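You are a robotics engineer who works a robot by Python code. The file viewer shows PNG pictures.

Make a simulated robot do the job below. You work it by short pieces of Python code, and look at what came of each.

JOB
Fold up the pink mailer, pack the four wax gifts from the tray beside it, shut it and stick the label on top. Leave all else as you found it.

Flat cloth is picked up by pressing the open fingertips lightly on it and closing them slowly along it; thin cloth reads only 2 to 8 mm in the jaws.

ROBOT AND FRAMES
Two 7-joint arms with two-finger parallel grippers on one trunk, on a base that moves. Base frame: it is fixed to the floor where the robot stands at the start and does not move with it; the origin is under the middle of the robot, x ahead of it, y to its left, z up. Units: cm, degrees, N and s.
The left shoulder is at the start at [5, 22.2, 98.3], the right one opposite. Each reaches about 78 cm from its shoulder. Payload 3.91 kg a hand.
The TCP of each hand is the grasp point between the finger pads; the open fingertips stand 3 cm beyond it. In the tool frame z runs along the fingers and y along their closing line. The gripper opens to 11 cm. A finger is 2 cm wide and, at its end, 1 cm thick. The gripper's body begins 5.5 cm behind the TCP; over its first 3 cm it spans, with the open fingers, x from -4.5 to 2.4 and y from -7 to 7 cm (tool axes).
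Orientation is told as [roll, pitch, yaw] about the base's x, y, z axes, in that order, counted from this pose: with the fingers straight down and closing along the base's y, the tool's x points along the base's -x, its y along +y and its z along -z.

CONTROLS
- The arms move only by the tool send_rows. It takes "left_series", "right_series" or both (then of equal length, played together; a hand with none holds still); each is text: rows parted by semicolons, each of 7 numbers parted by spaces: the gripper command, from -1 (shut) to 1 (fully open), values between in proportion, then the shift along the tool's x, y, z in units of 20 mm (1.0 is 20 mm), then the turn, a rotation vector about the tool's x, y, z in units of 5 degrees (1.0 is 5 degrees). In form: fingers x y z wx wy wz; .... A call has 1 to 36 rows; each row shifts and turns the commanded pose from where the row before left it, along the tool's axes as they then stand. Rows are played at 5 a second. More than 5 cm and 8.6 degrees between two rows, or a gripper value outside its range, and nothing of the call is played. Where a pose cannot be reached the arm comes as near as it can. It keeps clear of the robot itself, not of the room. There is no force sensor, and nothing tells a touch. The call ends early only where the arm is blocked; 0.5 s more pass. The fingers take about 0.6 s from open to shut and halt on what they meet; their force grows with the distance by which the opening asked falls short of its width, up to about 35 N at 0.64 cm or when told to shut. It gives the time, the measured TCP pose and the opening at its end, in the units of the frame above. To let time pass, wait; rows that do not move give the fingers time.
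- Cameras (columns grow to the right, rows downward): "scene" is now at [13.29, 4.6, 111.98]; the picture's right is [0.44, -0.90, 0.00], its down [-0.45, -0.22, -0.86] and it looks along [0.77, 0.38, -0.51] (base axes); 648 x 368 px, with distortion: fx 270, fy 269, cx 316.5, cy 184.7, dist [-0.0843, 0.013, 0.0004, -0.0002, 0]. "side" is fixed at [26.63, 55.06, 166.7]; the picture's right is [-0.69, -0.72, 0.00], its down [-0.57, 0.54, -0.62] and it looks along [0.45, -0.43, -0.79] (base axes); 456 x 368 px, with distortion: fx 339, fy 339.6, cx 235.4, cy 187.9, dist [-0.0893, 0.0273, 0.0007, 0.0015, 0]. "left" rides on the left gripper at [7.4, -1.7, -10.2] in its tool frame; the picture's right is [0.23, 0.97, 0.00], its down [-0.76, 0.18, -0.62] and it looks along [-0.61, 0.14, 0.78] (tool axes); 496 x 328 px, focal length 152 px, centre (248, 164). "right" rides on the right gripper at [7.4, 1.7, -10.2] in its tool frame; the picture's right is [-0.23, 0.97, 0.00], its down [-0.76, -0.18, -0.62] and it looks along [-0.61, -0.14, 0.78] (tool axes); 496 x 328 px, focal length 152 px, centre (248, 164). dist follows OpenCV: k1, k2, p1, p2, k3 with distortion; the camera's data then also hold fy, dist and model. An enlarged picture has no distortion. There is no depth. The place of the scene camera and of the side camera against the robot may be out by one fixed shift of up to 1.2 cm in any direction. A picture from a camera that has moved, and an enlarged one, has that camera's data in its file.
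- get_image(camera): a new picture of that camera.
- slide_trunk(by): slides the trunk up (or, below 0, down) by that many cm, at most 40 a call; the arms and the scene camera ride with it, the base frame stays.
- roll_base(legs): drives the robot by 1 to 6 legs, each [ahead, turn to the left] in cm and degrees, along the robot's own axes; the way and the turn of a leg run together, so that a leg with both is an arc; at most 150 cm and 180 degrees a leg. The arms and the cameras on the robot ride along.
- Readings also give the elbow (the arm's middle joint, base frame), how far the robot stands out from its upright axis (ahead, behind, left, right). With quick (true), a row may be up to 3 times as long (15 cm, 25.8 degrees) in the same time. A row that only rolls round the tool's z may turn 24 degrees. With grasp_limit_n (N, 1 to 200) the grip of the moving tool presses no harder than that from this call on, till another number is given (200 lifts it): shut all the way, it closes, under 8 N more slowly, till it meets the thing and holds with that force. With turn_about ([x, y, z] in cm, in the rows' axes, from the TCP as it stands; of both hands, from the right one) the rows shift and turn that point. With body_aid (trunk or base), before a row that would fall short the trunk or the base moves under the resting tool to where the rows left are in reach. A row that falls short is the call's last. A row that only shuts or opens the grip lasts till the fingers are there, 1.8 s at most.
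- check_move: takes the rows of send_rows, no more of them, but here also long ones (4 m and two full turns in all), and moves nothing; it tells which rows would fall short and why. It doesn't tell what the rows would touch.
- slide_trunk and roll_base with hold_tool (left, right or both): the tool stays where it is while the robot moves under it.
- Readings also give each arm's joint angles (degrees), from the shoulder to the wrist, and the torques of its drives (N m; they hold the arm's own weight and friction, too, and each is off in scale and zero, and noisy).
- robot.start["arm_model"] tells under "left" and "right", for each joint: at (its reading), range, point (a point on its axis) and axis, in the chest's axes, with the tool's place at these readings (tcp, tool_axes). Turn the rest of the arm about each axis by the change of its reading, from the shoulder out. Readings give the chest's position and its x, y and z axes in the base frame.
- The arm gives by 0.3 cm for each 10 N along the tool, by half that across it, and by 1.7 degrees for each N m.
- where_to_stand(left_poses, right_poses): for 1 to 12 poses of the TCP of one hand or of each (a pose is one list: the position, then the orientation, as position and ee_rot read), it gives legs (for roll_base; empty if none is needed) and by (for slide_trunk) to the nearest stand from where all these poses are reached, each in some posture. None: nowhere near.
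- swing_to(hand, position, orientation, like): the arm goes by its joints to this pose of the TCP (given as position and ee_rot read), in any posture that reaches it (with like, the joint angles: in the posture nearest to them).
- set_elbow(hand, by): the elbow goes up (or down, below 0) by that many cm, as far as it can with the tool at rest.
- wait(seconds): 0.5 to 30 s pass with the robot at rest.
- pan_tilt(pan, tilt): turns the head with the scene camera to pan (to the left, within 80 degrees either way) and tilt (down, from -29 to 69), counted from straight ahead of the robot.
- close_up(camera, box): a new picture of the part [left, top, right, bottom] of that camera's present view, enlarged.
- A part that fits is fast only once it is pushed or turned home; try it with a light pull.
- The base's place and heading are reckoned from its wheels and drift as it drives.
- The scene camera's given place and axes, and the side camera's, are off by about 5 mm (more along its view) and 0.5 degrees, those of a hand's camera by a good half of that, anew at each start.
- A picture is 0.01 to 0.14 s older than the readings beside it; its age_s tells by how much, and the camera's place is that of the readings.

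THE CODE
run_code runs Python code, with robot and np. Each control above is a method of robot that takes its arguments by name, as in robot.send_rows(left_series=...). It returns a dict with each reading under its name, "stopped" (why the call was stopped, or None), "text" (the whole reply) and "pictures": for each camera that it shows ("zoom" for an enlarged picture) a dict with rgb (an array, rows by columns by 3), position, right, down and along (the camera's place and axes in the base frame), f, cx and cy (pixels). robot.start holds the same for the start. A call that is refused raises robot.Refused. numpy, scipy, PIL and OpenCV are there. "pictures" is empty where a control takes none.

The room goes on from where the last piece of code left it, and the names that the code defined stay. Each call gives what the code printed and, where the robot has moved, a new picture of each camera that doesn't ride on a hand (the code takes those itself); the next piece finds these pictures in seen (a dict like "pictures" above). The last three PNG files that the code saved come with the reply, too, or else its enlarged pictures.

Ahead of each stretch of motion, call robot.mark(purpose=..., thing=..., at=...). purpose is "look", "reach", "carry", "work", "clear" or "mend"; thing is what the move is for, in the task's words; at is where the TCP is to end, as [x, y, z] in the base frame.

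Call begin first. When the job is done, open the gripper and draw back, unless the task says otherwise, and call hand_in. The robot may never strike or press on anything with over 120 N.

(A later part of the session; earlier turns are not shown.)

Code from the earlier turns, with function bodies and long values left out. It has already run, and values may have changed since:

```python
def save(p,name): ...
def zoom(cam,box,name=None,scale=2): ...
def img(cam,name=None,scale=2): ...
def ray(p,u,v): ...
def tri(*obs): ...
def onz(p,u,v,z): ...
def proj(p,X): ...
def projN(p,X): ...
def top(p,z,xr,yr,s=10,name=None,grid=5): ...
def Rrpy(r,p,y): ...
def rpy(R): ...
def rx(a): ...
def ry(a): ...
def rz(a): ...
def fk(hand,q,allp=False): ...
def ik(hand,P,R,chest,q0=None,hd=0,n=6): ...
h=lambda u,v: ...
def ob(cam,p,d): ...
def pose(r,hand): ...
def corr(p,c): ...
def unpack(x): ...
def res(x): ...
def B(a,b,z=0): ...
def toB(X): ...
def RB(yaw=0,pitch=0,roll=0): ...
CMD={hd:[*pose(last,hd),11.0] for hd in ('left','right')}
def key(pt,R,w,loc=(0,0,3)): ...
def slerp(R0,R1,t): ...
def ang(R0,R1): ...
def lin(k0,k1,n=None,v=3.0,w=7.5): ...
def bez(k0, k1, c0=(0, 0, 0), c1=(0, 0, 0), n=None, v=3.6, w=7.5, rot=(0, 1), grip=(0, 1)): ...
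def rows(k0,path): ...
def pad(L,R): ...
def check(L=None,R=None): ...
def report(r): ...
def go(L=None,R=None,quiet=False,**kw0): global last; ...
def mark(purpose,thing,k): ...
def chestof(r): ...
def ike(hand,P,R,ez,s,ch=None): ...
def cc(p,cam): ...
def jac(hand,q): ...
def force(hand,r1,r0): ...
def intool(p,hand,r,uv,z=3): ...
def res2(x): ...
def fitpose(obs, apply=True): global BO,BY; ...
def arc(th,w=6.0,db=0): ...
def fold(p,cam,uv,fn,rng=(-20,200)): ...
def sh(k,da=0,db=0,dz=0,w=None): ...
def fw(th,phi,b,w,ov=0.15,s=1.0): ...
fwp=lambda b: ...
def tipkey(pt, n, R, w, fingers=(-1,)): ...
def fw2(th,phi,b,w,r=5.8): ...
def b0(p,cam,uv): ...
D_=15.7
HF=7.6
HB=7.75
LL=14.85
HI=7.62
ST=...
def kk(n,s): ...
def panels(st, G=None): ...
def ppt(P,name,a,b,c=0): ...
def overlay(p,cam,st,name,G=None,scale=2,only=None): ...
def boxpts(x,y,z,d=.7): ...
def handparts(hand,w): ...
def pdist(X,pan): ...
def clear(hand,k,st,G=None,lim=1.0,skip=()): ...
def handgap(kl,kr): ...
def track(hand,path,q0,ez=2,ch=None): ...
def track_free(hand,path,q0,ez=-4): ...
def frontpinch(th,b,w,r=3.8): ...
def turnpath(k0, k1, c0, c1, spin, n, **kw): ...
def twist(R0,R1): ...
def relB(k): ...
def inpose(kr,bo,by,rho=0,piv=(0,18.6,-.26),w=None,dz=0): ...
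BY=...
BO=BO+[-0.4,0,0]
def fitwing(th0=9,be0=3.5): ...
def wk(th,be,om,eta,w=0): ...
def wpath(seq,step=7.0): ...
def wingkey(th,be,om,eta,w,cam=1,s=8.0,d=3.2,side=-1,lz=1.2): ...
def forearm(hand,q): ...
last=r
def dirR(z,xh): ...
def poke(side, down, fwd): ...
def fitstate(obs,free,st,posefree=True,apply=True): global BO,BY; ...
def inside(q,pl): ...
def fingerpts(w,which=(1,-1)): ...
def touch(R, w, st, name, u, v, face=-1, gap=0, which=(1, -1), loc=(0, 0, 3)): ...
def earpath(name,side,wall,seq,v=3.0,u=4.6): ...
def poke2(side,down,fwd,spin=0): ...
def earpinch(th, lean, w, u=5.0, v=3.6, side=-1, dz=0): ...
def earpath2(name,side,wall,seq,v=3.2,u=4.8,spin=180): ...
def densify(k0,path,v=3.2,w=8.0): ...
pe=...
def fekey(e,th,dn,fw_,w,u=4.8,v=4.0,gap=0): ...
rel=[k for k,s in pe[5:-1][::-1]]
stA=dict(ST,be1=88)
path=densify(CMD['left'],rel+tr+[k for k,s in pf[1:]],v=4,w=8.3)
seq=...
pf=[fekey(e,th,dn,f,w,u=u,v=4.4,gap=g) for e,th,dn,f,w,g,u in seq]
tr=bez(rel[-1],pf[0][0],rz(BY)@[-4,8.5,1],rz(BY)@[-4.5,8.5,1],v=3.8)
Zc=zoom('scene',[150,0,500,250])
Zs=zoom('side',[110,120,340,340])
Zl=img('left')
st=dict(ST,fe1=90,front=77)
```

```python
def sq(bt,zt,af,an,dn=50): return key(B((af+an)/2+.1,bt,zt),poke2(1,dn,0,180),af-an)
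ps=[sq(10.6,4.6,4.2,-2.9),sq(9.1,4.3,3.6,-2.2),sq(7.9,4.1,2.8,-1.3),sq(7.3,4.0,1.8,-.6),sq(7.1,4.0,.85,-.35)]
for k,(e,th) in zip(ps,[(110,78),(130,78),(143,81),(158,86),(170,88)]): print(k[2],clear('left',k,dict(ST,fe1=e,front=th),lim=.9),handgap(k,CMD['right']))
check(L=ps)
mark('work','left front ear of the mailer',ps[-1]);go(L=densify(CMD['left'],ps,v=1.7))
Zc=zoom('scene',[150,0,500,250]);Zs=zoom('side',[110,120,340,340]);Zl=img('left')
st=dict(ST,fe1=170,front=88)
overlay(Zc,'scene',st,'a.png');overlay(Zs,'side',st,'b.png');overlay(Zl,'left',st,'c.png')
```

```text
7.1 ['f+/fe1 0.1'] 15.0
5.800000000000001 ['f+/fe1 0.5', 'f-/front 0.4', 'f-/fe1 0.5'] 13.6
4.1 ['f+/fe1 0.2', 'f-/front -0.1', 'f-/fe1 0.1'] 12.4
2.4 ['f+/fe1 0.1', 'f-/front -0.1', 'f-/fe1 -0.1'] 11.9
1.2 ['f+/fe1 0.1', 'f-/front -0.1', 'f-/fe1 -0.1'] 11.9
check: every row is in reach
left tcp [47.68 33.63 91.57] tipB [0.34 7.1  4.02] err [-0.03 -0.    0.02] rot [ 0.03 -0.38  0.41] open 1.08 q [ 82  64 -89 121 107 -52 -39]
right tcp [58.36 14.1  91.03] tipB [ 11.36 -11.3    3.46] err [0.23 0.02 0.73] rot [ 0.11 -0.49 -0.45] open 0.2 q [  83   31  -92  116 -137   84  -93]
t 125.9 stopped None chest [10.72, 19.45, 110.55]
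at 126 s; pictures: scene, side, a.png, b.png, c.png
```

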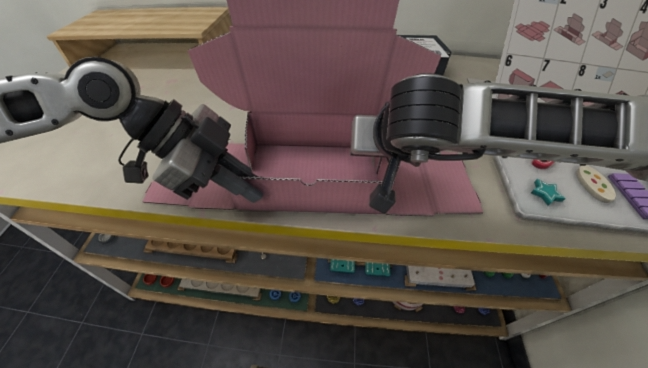

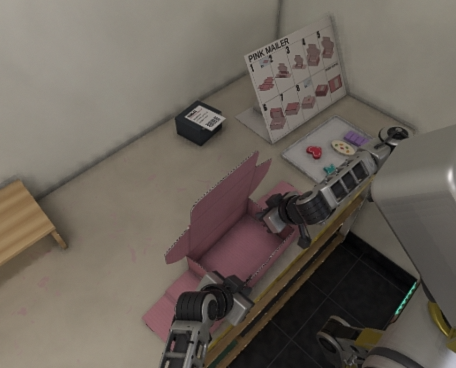

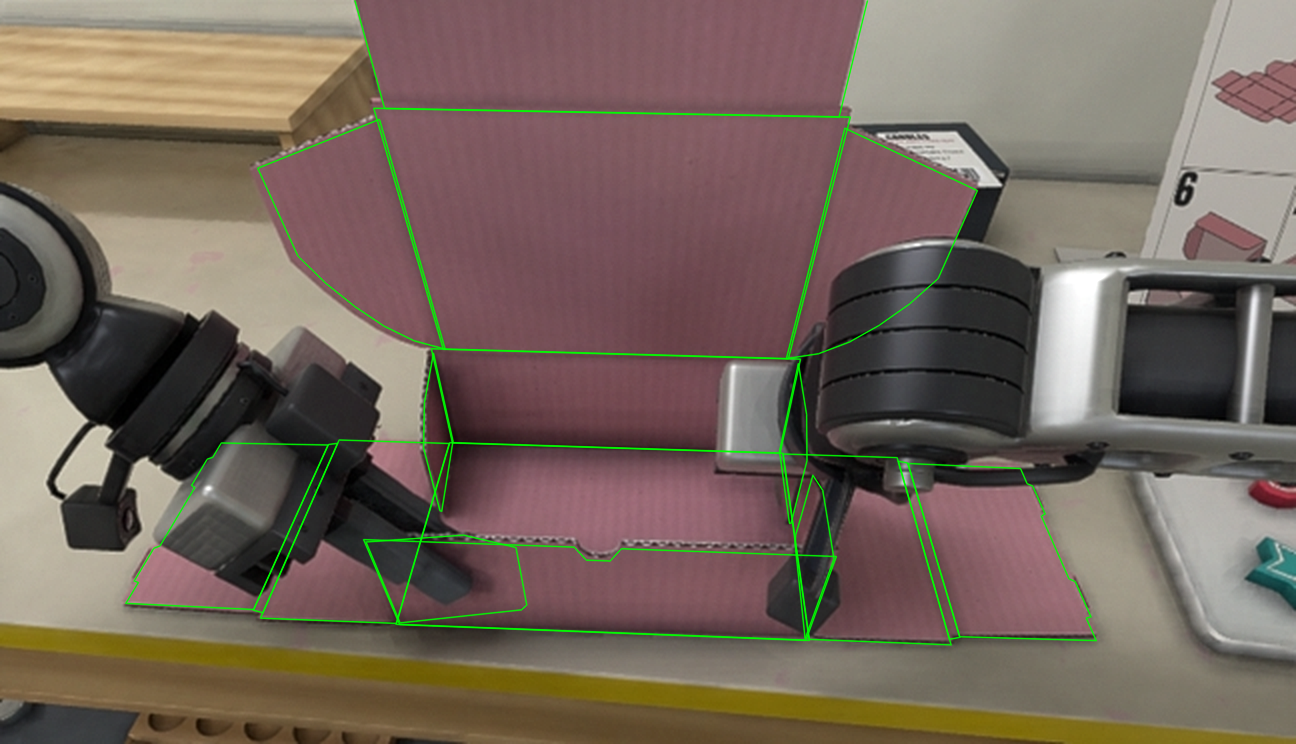

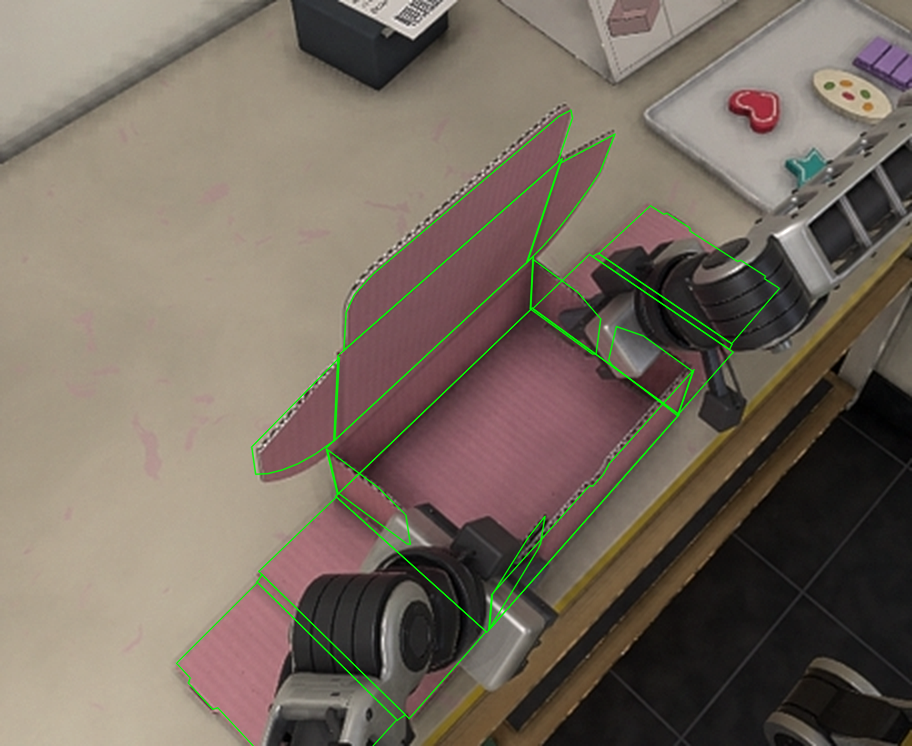

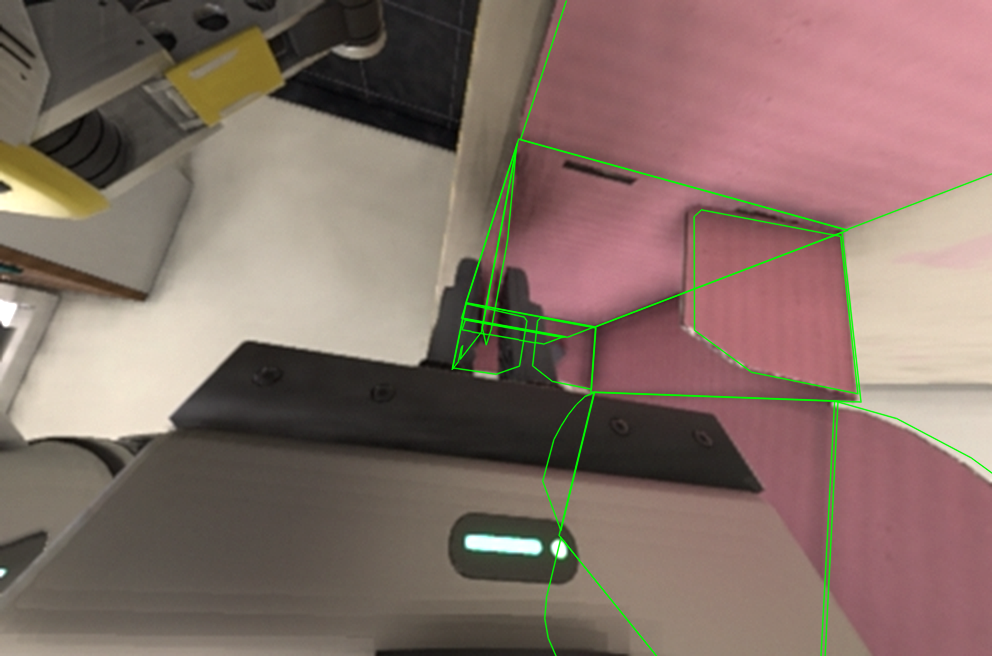

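```python
rl=[sq(7.4,4.0,2.2,-.35),sq(8.4,4.2,3.8,-.4),sq(10.0,4.4,4.9,-.8),sq(11.8,4.7,5.2,-1.7),sq(13.8,6.2,5.0,-2.2)]
ST.update(fe1=90,front=78)
Rl_=poke2(1,35,40,90)
def lidkey(l,gap=0):
    st=dict(ST,lid=l);return touch(Rl_,0,st,'lid',9.0,7.0,face=1,gap=gap),st
k_a,_=lidkey(10.4,1.0);k_b,st_b=lidkey(-15)
up=bez(rl[-1],k_a,rz(BY)@[0,2,5],rz(BY)@[-5,1,0],grip=(.15,.9))
for k in up: print('up',toB(k[0]+k[1]@[0,0,3]).round(1),round(k[2],1),clear('left',k,ST,lim=1.2),handgap(k,CMD['right']))
print('push',toB(k_b[0]+k_b[1]@[0,0,3]).round(1),clear('left',k_b,st_b,lim=2.5))
path=rl+up+lin(k_a,k_b,v=1.8);check(L=path)
kRh=relB(CMD['right']);print(kRh[0])
pivR=(0,-11.75,-.26)
roll=[inpose(kRh,BO,BY,-r_,pivR) for r_ in (3,6,9,12)];check(R=roll)
print(track_free('right',roll,last['right_joint angles'])); print(forearm('right',last['right_joint angles']))
```

```text
up [ 1.6 13.9  6.8] 7.2 [] 18.1
up [ 1.7 13.9  7.6] 7.2 [] 17.6
up [ 1.9 13.9  8.5] 6.9 [] 17.0
up [ 2.2 13.6  9.4] 6.4 [] 16.4
up [ 2.6 13.2 10.4] 5.8 [] 15.8
up [ 3.2 12.7 11.4] 5.3 [] 15.2
up [ 3.8 12.  12.2] 4.7 [] 14.6
up [ 4.5 11.3 13. ] 4.1 [] 14.0
up [ 5.2 10.6 13.8] 3.6 [] 13.5
up [ 6.   9.8 14.4] 3.0 [] 13.0
up [ 6.9  9.1 14.9] 2.4 [] 12.4
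up [ 7.8  8.5 15.3] 1.9 [] 12.0
up [ 8.7  7.9 15.7] 1.3 [] 11.9
up [ 9.6  7.5 15.9] 0.7 [] 11.9
up [10.4  7.2 16. ] 0.2 [] 12.1
up [11.2  7.  16.1] 0.0 [] 12.3
up [11.8  7.  16.1] 0.0 ['f-/lid 0.9', 'body/tuck 1.1'] 12.5
push [17.1  7.  16.6] ['f+/lid 0.1', 'f+/wing1 2.1', 'f-/lid -0.0', 'f-/wing1 2.3']
check: every row is in reach
[  9.24 -11.29   5.05]
check: every row is in reach
[(0.0, array([  81,   33,  -91,  117, -138,   81,  -92])), (0.0, array([  81,   35,  -91,  118, -138,   78,  -92])), (0.0, array([  81,   37,  -91,  119, -138,   75,  -91])), (0.0, array([  81,   39,  -91,  120, -138,   72,  -90]))]
(16.3, array([ 43., -15., 107.]), array([ 46.,  13., 106.]))
at 126 s; pictures: scene, side
```

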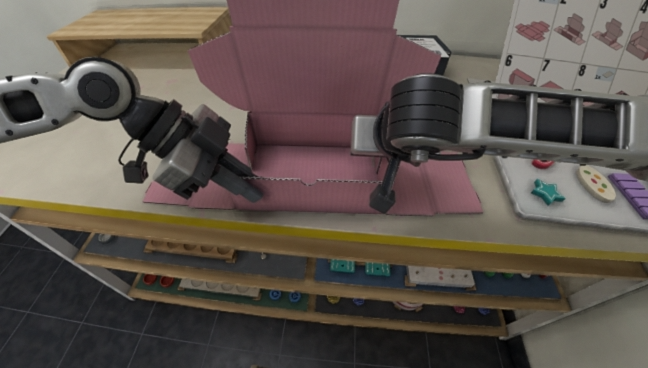

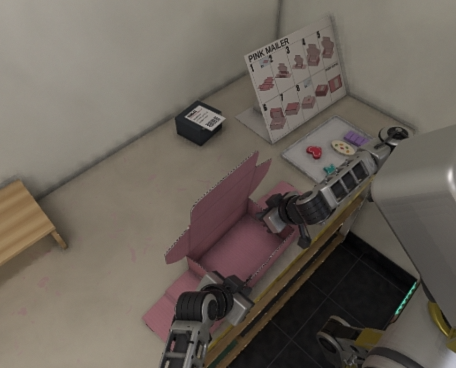

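```python
up=bez(rl[-1],k_a,rz(BY)@[0,2,5],rz(BY)@[-5,1,0],grip=(.15,.9),w=8.3)
mark('clear','left front ear of the mailer',rl[-1]);go(L=rl,quiet=True)
mark('work','lid of the mailer, tipped back out of the way',k_b);go(L=up+lin(k_a,k_b,v=1.6),quiet=True)
kpre=key(B(9,30.5,4.2),poke2(1,38,0,90),0)
dn=bez(k_b,kpre,rz(BY)@[-7,4,0],rz(BY)@[0,1,9],v=3.8)
st=dict(ST,lid=-5)
for k in dn: print('dn',toB(k[0]+k[1]@[0,0,3]).round(1),clear('left',k,st,lim=1.2))
mark('reach','left side flap of the mailer',kpre);go(L=dn[:5])
Zc=zoom('scene',[150,0,500,250]);Zs=zoom('side',[110,120,340,340]);Zl=img('left')
st=dict(ST,lid=-11)
overlay(Zc,'scene',st,'a.png');overlay(Zs,'side',st,'b.png');overlay(Zl,'left',st,'c.png')
```

```text
dn [15.6  8.  16.5] ['f+/lid -0.0', 'f-/lid -0.1']
dn [14.   9.8 16.3] []
dn [12.7 12.3 15.9] []
dn [11.7 15.3 15.3] []
dn [10.8 18.5 14.4] []
dn [10.2 21.7 13.3] []
dn [ 9.8 24.8 11.9] []
dn [ 9.5 27.5 10.2] []
dn [ 9.3 29.4  8.1] []
dn [ 9.1 30.4  6. ] []
dn [ 9.  30.5  4.2] []
left tcp [ 56.11  46.   101.43] tipB [10.58 18.47 14.41] err [-0.26  0.   -0.01] rot [-0.08 -0.19 -0.03] open 0.0 q [ 87  77 -83 105 128 -54  41]
right tcp [58.42 14.12 91.03] tipB [ 11.42 -11.29   3.46] err [0.29 0.03 0.73] rot [ 0.11 -0.59 -0.45] open 0.2 q [  83   31  -92  116 -137   84  -93]
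t 133.1 stopped None chest [10.61, 19.38, 110.32]
at 133 s; pictures: scene, side, a.png, b.png, c.png
```

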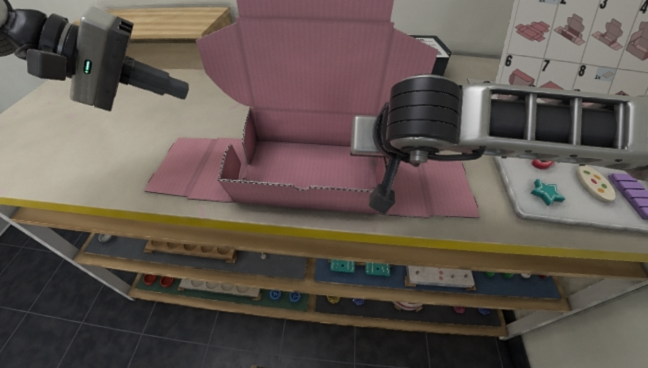

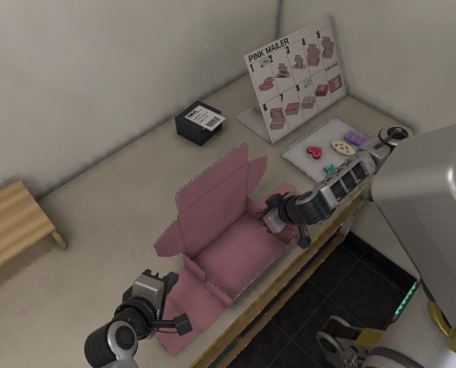

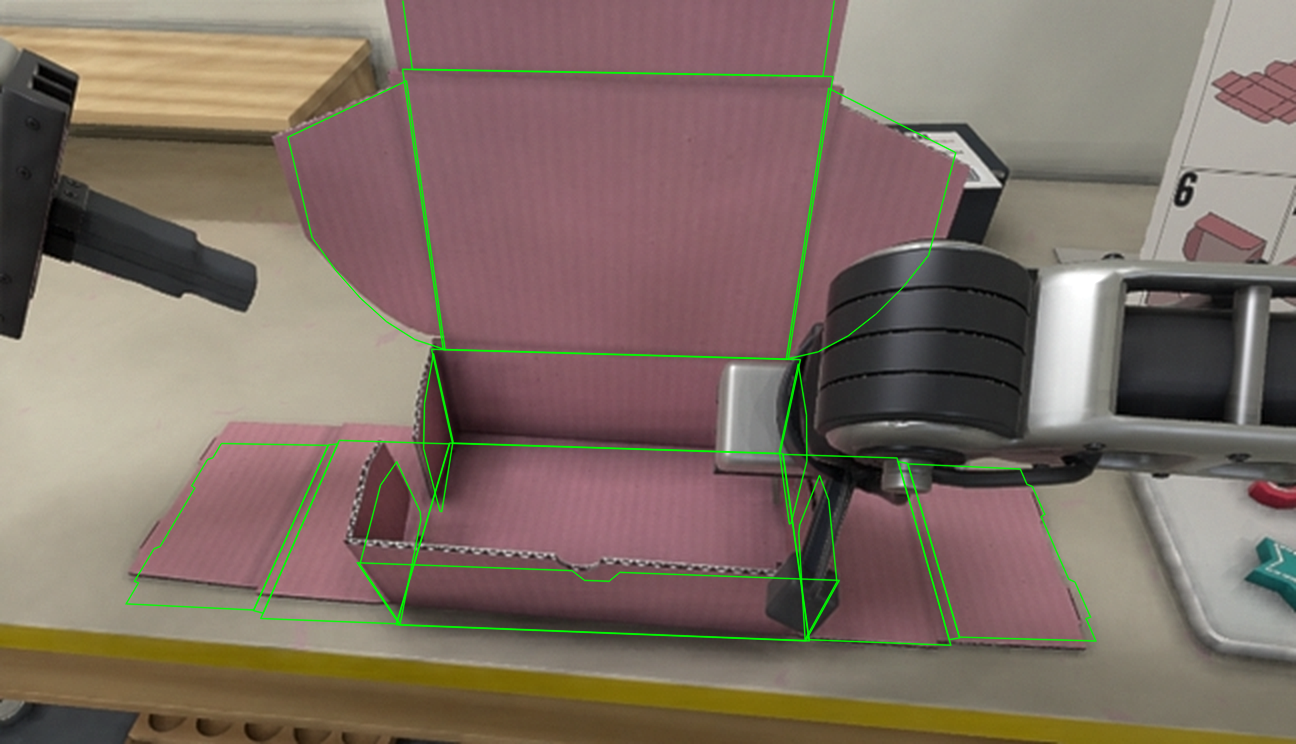

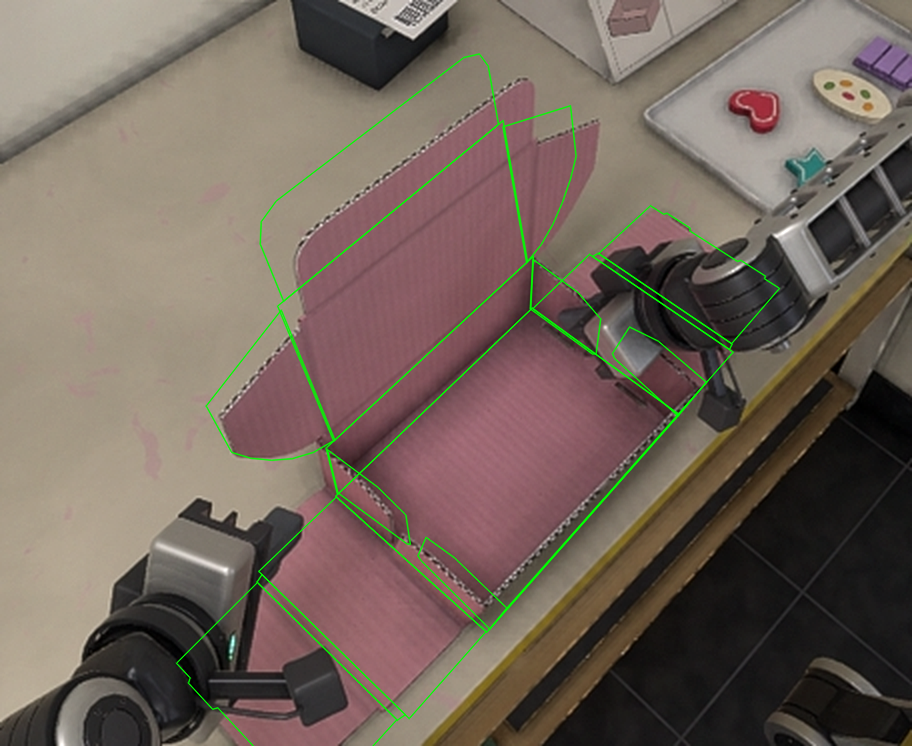

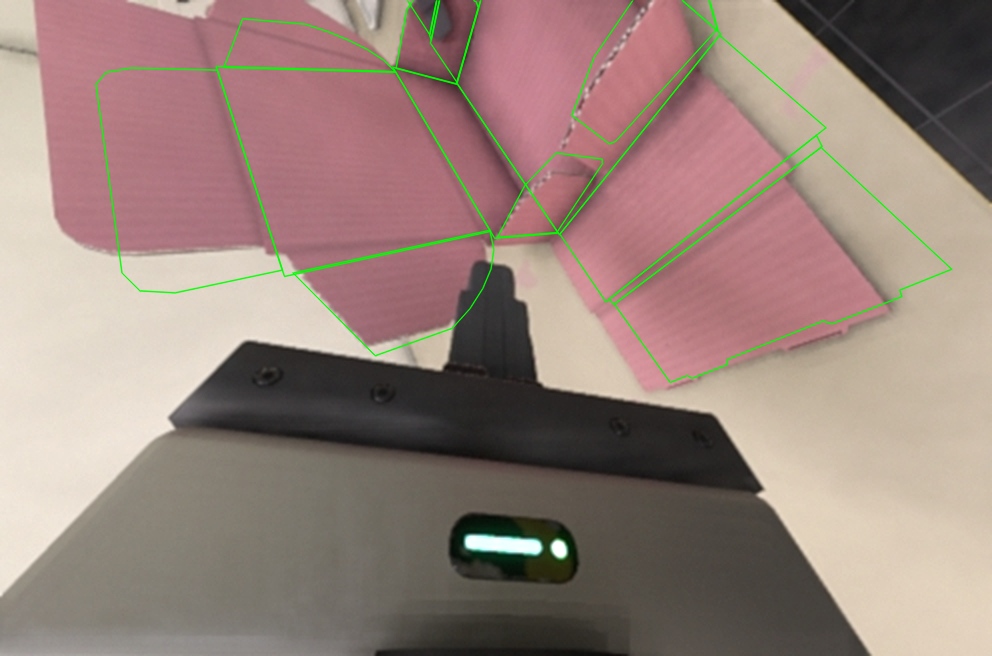

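```python
obs=[(Zc,'scene',('sb1',HI,.74,.13),(129,572)),(Zc,'scene',('sb1',HI,14.9,.13),(228,422)),(Zc,'scene',('sb_1',HI,.74,.13),(1089,646)),(Zc,'scene',('sb_1',HI,14.9,.13),(1024,471)),
(Zs,'side',('sb_1',HI,14.9,.13),(661,209)),(Zl,'left',('sb1',HI,.74,.13),(889,309)),(Zl,'left',('sb1',HI,14.9,.13),(646,389)),
(Zc,'scene',('front',HF,11.55,0),(347,543)),(Zs,'side',('front',HF,11.55,0),(486,604)),(Zc,'scene',('front',HF-1,0,0),(580,568)),
(Zc,'scene',('fe1',7.22,5.85,0),(381,441)),(Zc,'scene',('back',HB,11.55,0),(433,340)),(Zs,'side',('back',HB,11.55,0),(320,440)),
(Zc,'scene',('lid',LL,10.8,0),(389,68)),(Zs,'side',('lid',LL,-10.8,0),(535,139)),(Zl,'left',('lid',LL,10.8,0),(268,252)),
(Zc,'scene',('wing1',6.98,11.65,0),(274,137)),(Zs,'side',('wing1',6.98,11.65,0),(221,417)),(Zl,'left',('wing1',6.98,11.65,0),(370,345)),(Zs,'side',('wing_1',6.98,11.65,0),(598,122)),(Zc,'scene',('wing_1',6.98,11.65,0),(968,168))]
fitstate(obs,['front','fe1','lid','wing1','wing_1'],ST)
overlay(Zc,'scene',ST,'a.png');overlay(Zs,'side',ST,'b.png');overlay(Zl,'left',ST,'c.png')
for r_,f in ((50,10),(65,14),(80,18),(90,25)):
    st=dict(ST,root1=r_,sa1=f/2,sb1=f/2);P=panels(st)
    X=np.array([ppt(P,'sb1',u,15.05-.15*u/HI) for u in np.linspace(0,HI,12)])
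    print(r_,[round(float(pdist(X,P[n]).min()),2) for n in ('wing1','lid','back')])
```

```text
pose [48.79 25.41  1.59] {'front': 77.1, 'fe1': 84.5, 'lid': 2.1, 'wing1': 1.5, 'wing_1': 1.4} res [ 0.8  0.4  2.  -0.  -1.1  0.8 -0.7  1.1 -3.  -0.5  1.8 -0.1  0.5  1.   0.3 -0.1 -1.1  0.4  0.4  0.6  0.   1.7  1.5 -1.7 -3.3 -1.9  1.   4.5  0.5  0.1  3.
  0.9  1.4  2.8 -0.3  0.1  1.5  0.4 -0.6 -0.7  0.4  1.4]
50 [3.39, 6.51, 5.66]
65 [0.24, 4.51, 3.77]
80 [0.33, 1.32, 1.79]
90 [0.46, 0.39, 0.92]
at 133 s; pictures: a.png, b.png, c.png
```

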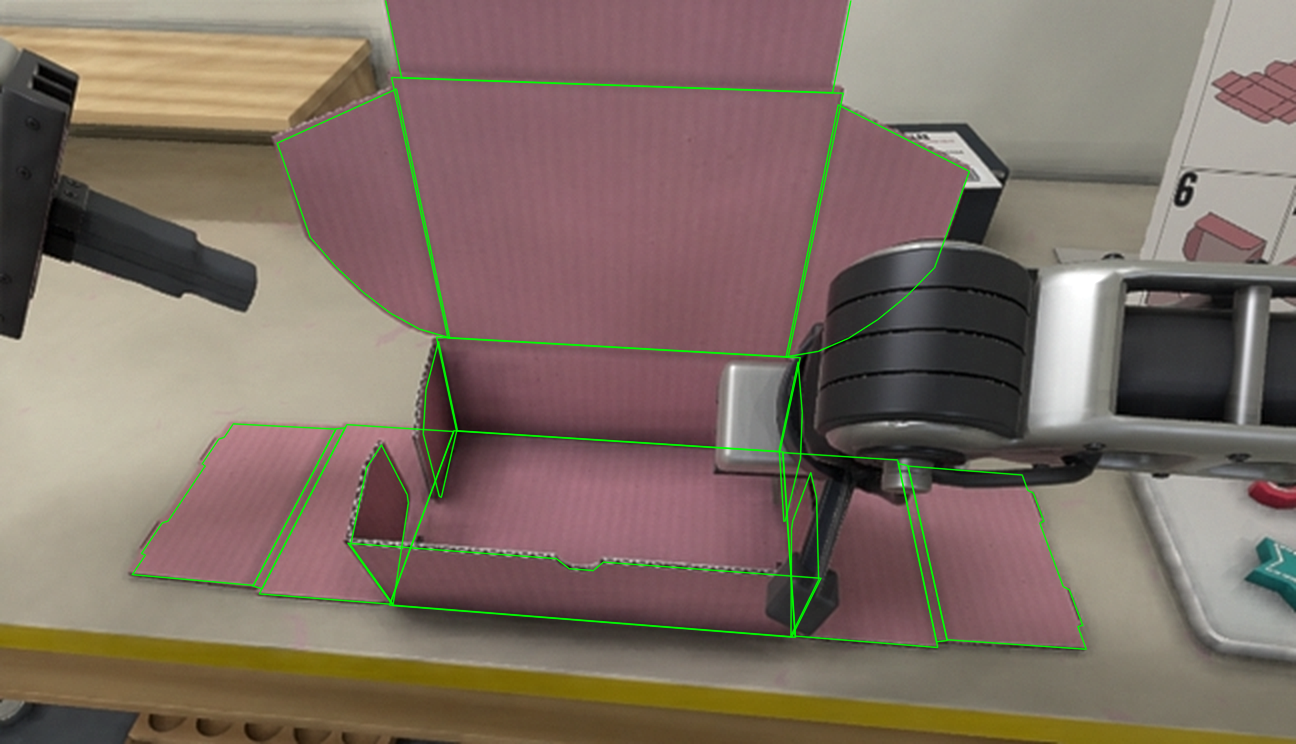

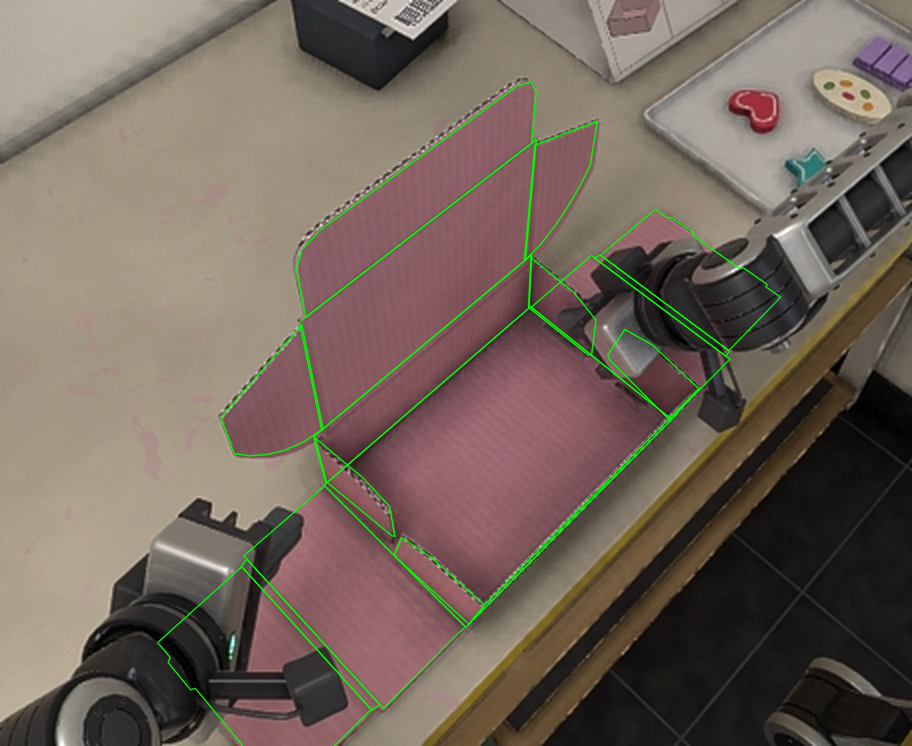

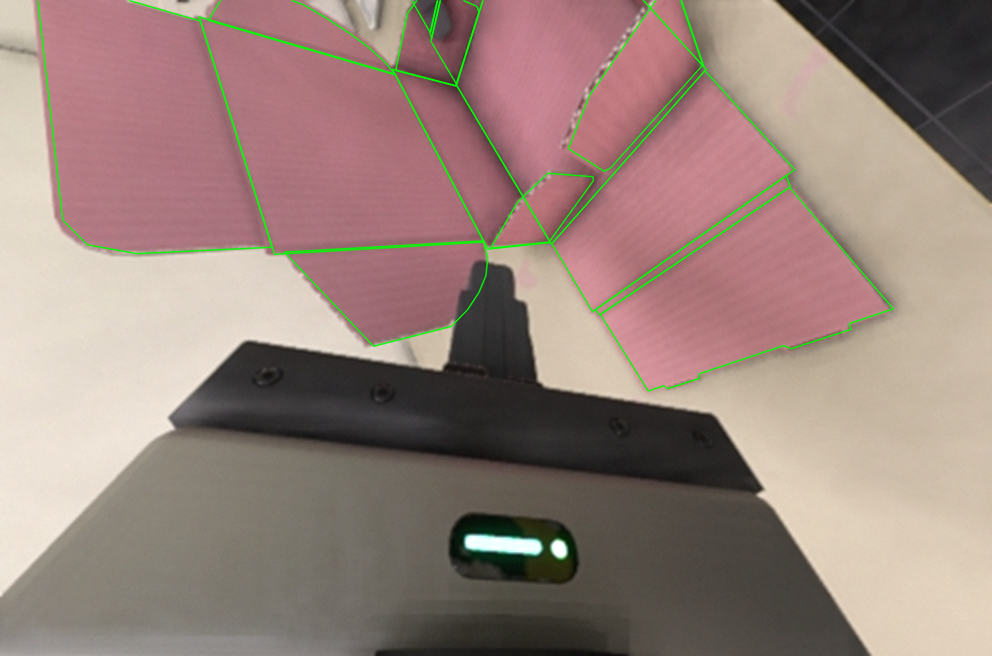

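```python
Pm,Rm=pose(last,'right');kRn=relB([Pm-[0,0,.08],CMD['right'][1],0.]);kRp=relB(CMD['right'])
def leanback(kr,d):
    o=np.array([D_,0,-.13]);return [o+ry(d)@(kr[0]-o),ry(d)@kr[1],kr[2]]
def rkey(roll,lean): return inpose(leanback(kRn,lean),BO,BY,-roll,pivR)
def Groll(rho,piv): Rg=rx(-rho);piv=np.array(piv);return (Rg,piv-Rg@piv)
AS,PT=12.0,-15
def sideR(s,lam): return RB(0,PT,-s*lam)
def sidest(s,root,phi,**kw):
    st=dict(ST,**kw);st[kk('root',s)]=root;st[kk('sa',s)]=st[kk('sb',s)]=phi/2;return st
def liftkey(s,root,phi,lam,w,u=4.0,**kw):
    st=sidest(s,root,phi,**kw);return touch(sideR(s,lam),w,st,kk('sb',s),u,AS,which=(-s,),loc=(0,-s*(w/2+.5),3)),st
def rollkey(s,phi,lam,u,bo=11.95,**kw):
    st=sidest(s,90,phi,**kw);Q=ppt(panels(st),kk('sb',s),u,AS-1,-.13);w=(bo-s*Q[1])/np.cos(np.radians(lam))
    return key(B(*Q),sideR(s,lam),w,(1,-s*w/2,3)),st
kpre=key(B(AS,30.3,4.4),sideR(1,52),0);kin=key(B(AS,24.2,3.4),sideR(1,52),0)
ap=bez(CMD['left'],kin,rz(BY)@[0,11,-2],rz(BY)@[0,12,-.5],v=3.6)
n=len(ap);rr=[rkey(12*min(1,(i+1)/6)**1.3,4*min(1,(i+1)/4)) for i in range(n)]
for i,k in enumerate(ap):
    r_=12*min(1,(i+1)/6)**1.3
    print(toB(k[0]+k[1]@[0,0,3]).round(1),round(r_),clear('left',k,dict(ST,back=86),Groll(-r_,pivR),lim=1.5))
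pl=[liftkey(1,*a,back=86) for a in [(28,4,52,0),(40,8,54,0),(52,12,57,2),(64,18,60,4.2),(75,24,62,5.8),(85,30,63,6.4)]]
pr=[rollkey(1,*a) for a in [(42,61,4.3),(55,53,4.5),(70,43,4.7),(90,29,5),(110,15,5.2),(130,5,5.3),(150,0,5.3),(165,0,5.3),(177,0,5.3)]]
for k,s in pl+pr: print(s['root1'],s['sa1']*2,toB(k[0]+k[1]@[0,0,3]).round(1),round(k[2],1),clear('left',k,s,lim=.9),handgap(k,CMD['right']))
check(L=densify(CMD['left'],ap+[k for k,s in pl+pr],v=4.5,w=8.5)[:36]);check(R=rr)
```

```text
[ 9.2 19.9 14. ] 1 []
[ 9.2 22.1 13.3] 3 []
[ 9.5 24.7 12.2] 5 []
[ 9.9 27.4 10.5] 7 []
[10.5 29.6  8.3] 9 []
[11.3 30.4  5.5] 12 []
[11.9 28.3  3.8] 12 []
[12.  25.9  3.4] 12 ['f-/sb1 1.2']
[12.  24.2  3.4] 12 ['f-/sb1 0.2']
28 4.0 [12.  23.8  4.2] 0.0 ['f-/sb1 0.0'] 29.3
40 8.0 [12.  21.8  7.5] 0.0 ['f-/sb1 -0.0'] 26.7
52 12.0 [12.  20.   8.7] 2.0 ['f-/sb1 -0.1'] 24.4
64 18.0 [12.  17.8  9.2] 4.2 ['f-/sb1 -0.1'] 21.7
75 24.0 [12.  15.3  9.1] 5.8 ['f-/sb1 -0.0'] 19.0
85 30.0 [12.  12.7  8.8] 6.4 ['f-/sb1 -0.0'] 16.4
90 42.0 [12.  10.6  8.9] 6.6 ['f+/be1 0.7', 'f+/root1 0.1', 'f-/sb1 0.0'] 14.2
90 55.0 [12.  10.1  8.4] 6.8 ['f+/be1 0.7', 'f+/root1 0.1', 'f-/sb1 0.0'] 13.2
90 70.0 [12.   9.7  7.9] 6.7 ['f+/be1 0.7', 'f+/root1 0.1', 'f-/sb1 0.0'] 12.2
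90 90.0 [12.   9.3  7. ] 6.4 ['f+/be1 0.7', 'f+/root1 0.1', 'f-/sb1 -0.0'] 11.6
90 110.0 [12.   9.2  6. ] 5.8 ['f+/be1 0.7', 'f+/root1 0.1', 'f+/sa1 0.9', 'f-/sb1 -0.0'] 10.7
90 130.0 [12.   9.5  4.8] 4.9 ['f+/be1 0.6', 'f+/root1 0.1', 'f+/sa1 0.5', 'f-/sb1 0.0'] 9.2
90 150.0 [12.  10.2  3.7] 3.6 ['f+/be1 0.6', 'f+/root1 0.1', 'f+/sa1 0.2', 'f+/sb1 0.7', 'f-/sb1 0.0'] 8.9
90 165.0 [12.  10.8  3. ] 2.3 ['f+/be1 0.6', 'f+/root1 0.1', 'f+/sa1 0.2', 'f+/sb1 0.7', 'f-/sb1 0.0'] 9.5
90 177.0 [12.  11.3  2.8] 1.2 ['f+/be1 0.6', 'f+/root1 0.1', 'f+/sa1 0.2', 'f+/sb1 0.7', 'f-/be1 0.1', 'f-/root1 0.9', 'f-/sa1 0.4', 'f-/sb1 -0.0'] 10.1
check: every row is in reach
check: every row is in reach
at 133 s; pictures: scene, side
```

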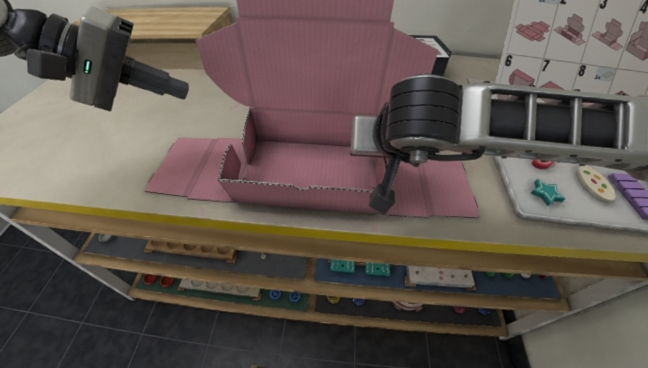

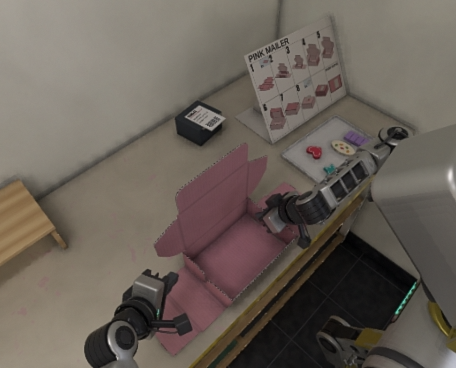

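```python
mark('reach','left side flap of the mailer',ap[5]);go(L=ap[:6],R=rr[:6])
Zc=zoom('scene',[100,0,500,250]);Zs=zoom('side',[110,120,340,360]);Zl=img('left')
G=Groll(-12,pivR);st=dict(ST,back=86,root_1=12)
overlay(Zc,'scene',st,'a.png',G);overlay(Zs,'side',st,'b.png',G);overlay(Zl,'left',st,'c.png',G)
```

```text
left tcp [58.08 58.11 92.42] tipB [11.04 30.17  5.39] err [-0.28 -0.21 -0.06] rot [0.   0.34 0.03] open 0.0 q [ 77  74 -86  75 143 -67  -2]
right tcp [58.9  13.04 91.21] tipB [ 11.48 -12.09   3.56] err [ 0.03  0.24 -0.07] rot [-0.38 -0.21 -0.18] open 0.2 q [  81   39  -87  117 -131   73  -95]
t 134.7 stopped None chest [10.77, 19.4, 110.35]
at 135 s; pictures: scene, side, a.png, b.png, c.png
```

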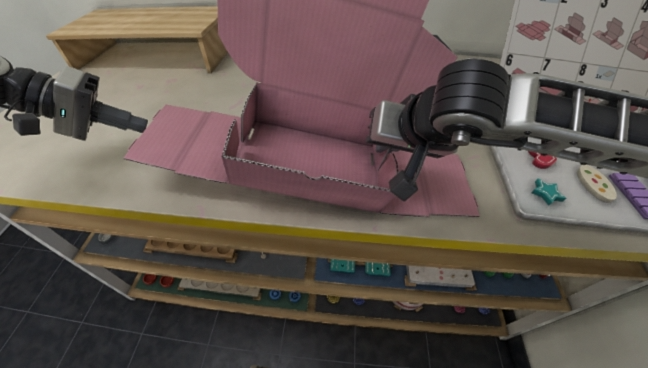

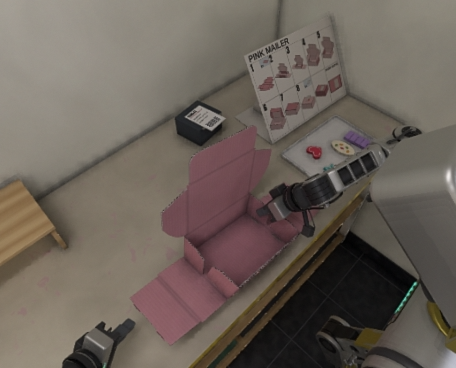

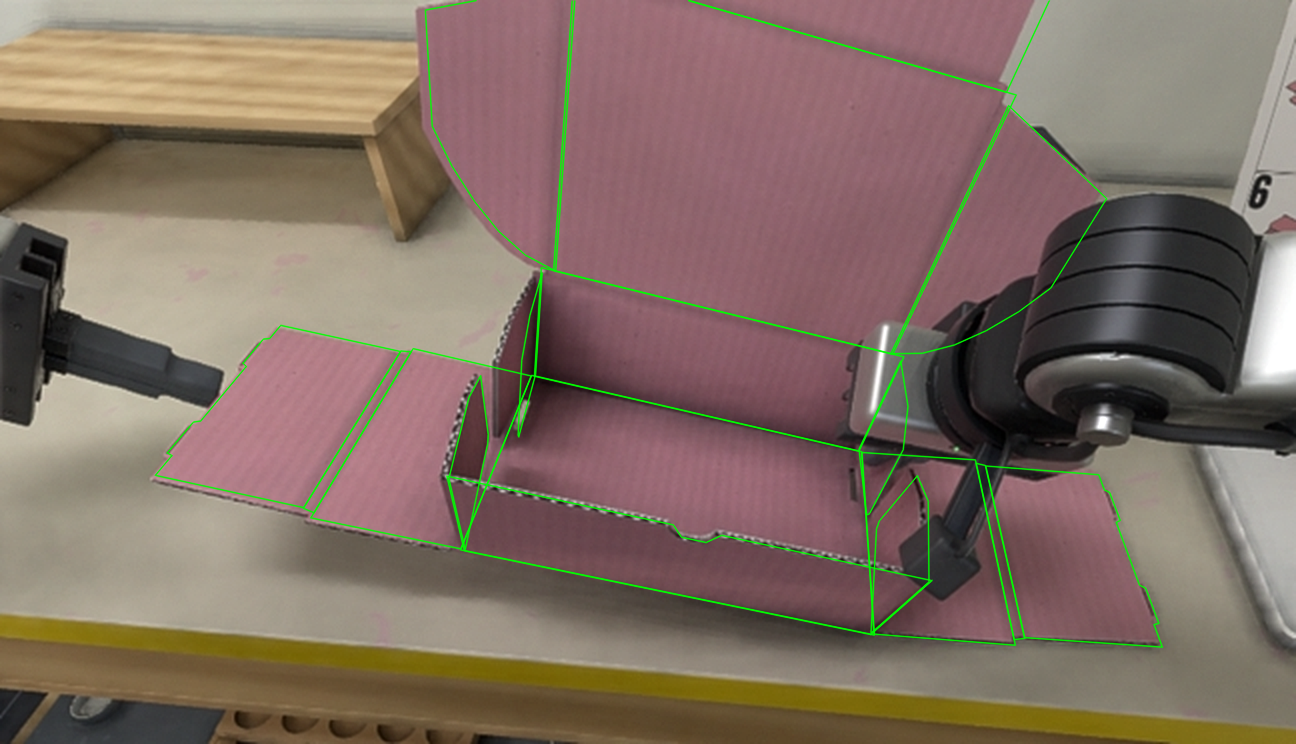

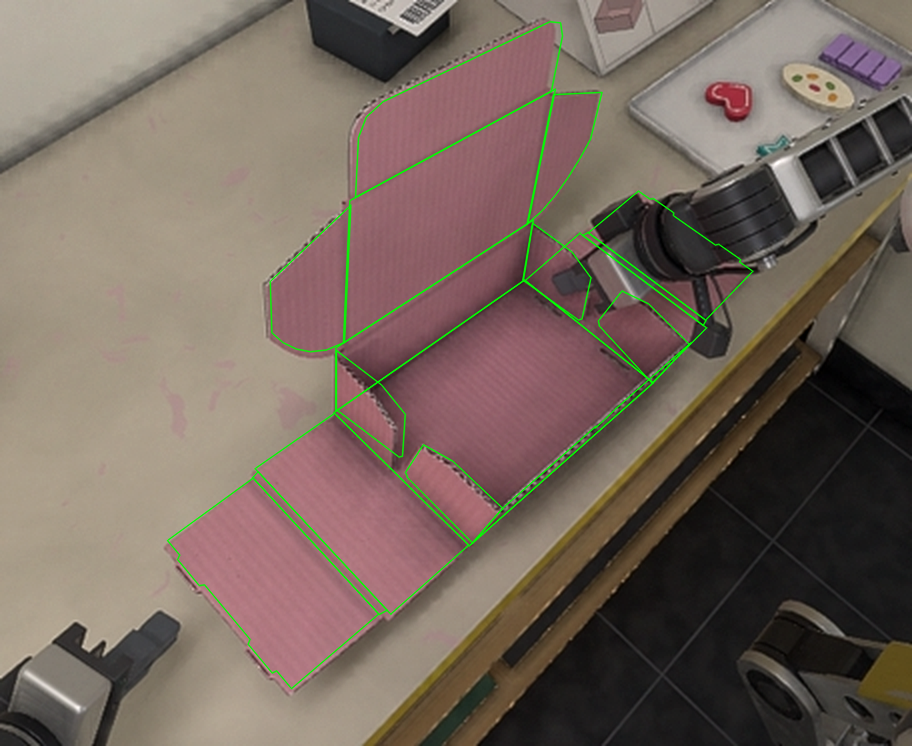

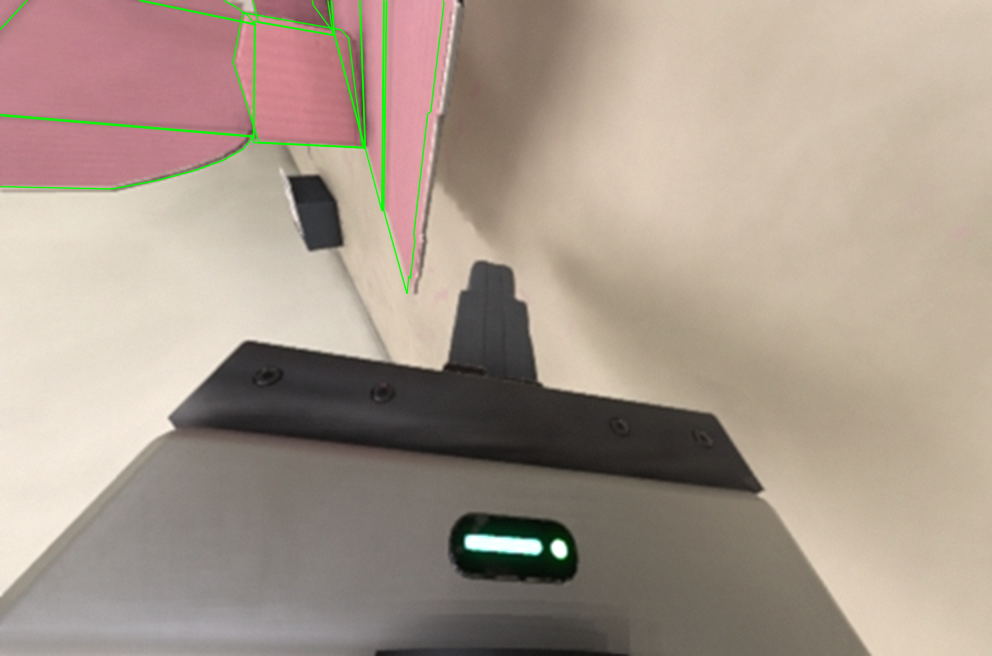

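```python
ST['be1']=87
kin=key(B(AS,24.3,2.9),sideR(1,52),0)
p1=[key(B(AS,28.6,3.4),sideR(1,52),0),key(B(AS,26.1,2.9),sideR(1,52),0),kin]
mark('reach','left side flap of the mailer',kin);go(L=p1,quiet=True)
pa=lin(kin,pl[0][0],n=4);ra=[rkey(r_,4) for r_ in (9.5,6,2.5,0)]
k58,s58=liftkey(1,58,15,58.5,3.1,back=86)
pb=densify(pl[0][0],[pl[1][0],pl[2][0],k58],v=2.0)
mark('work','left side wall of the mailer',k58);go(L=pa+pb,R=ra)
Zc=zoom('scene',[100,0,500,250]);Zs=zoom('side',[110,120,340,360]);Zl=img('left')
st=dict(s58,root_1=10)
overlay(Zc,'scene',st,'a.png');overlay(Zs,'side',st,'b.png');overlay(Zl,'left',st,'c.png')
```

```text
left tcp [59.38 47.29 95.78] tipB [11.97 19.11  9.01] err [-0.03  0.13 -0.03] rot [ 0.2  -0.08  0.07] open 3.14 q [ 79  70 -85  89 143 -56   6]
right tcp [58.91 14.25 91.36] tipB [ 11.53 -11.35   3.65] err [ 0.07  0.12 -0.02] rot [ 0.28 -0.28  0.08] open 0.2 q [  84   30  -90  113 -130   84  -97]
t 138.0 stopped None chest [10.74, 19.43, 110.28]
at 138 s; pictures: scene, side, a.png, b.png, c.png
```

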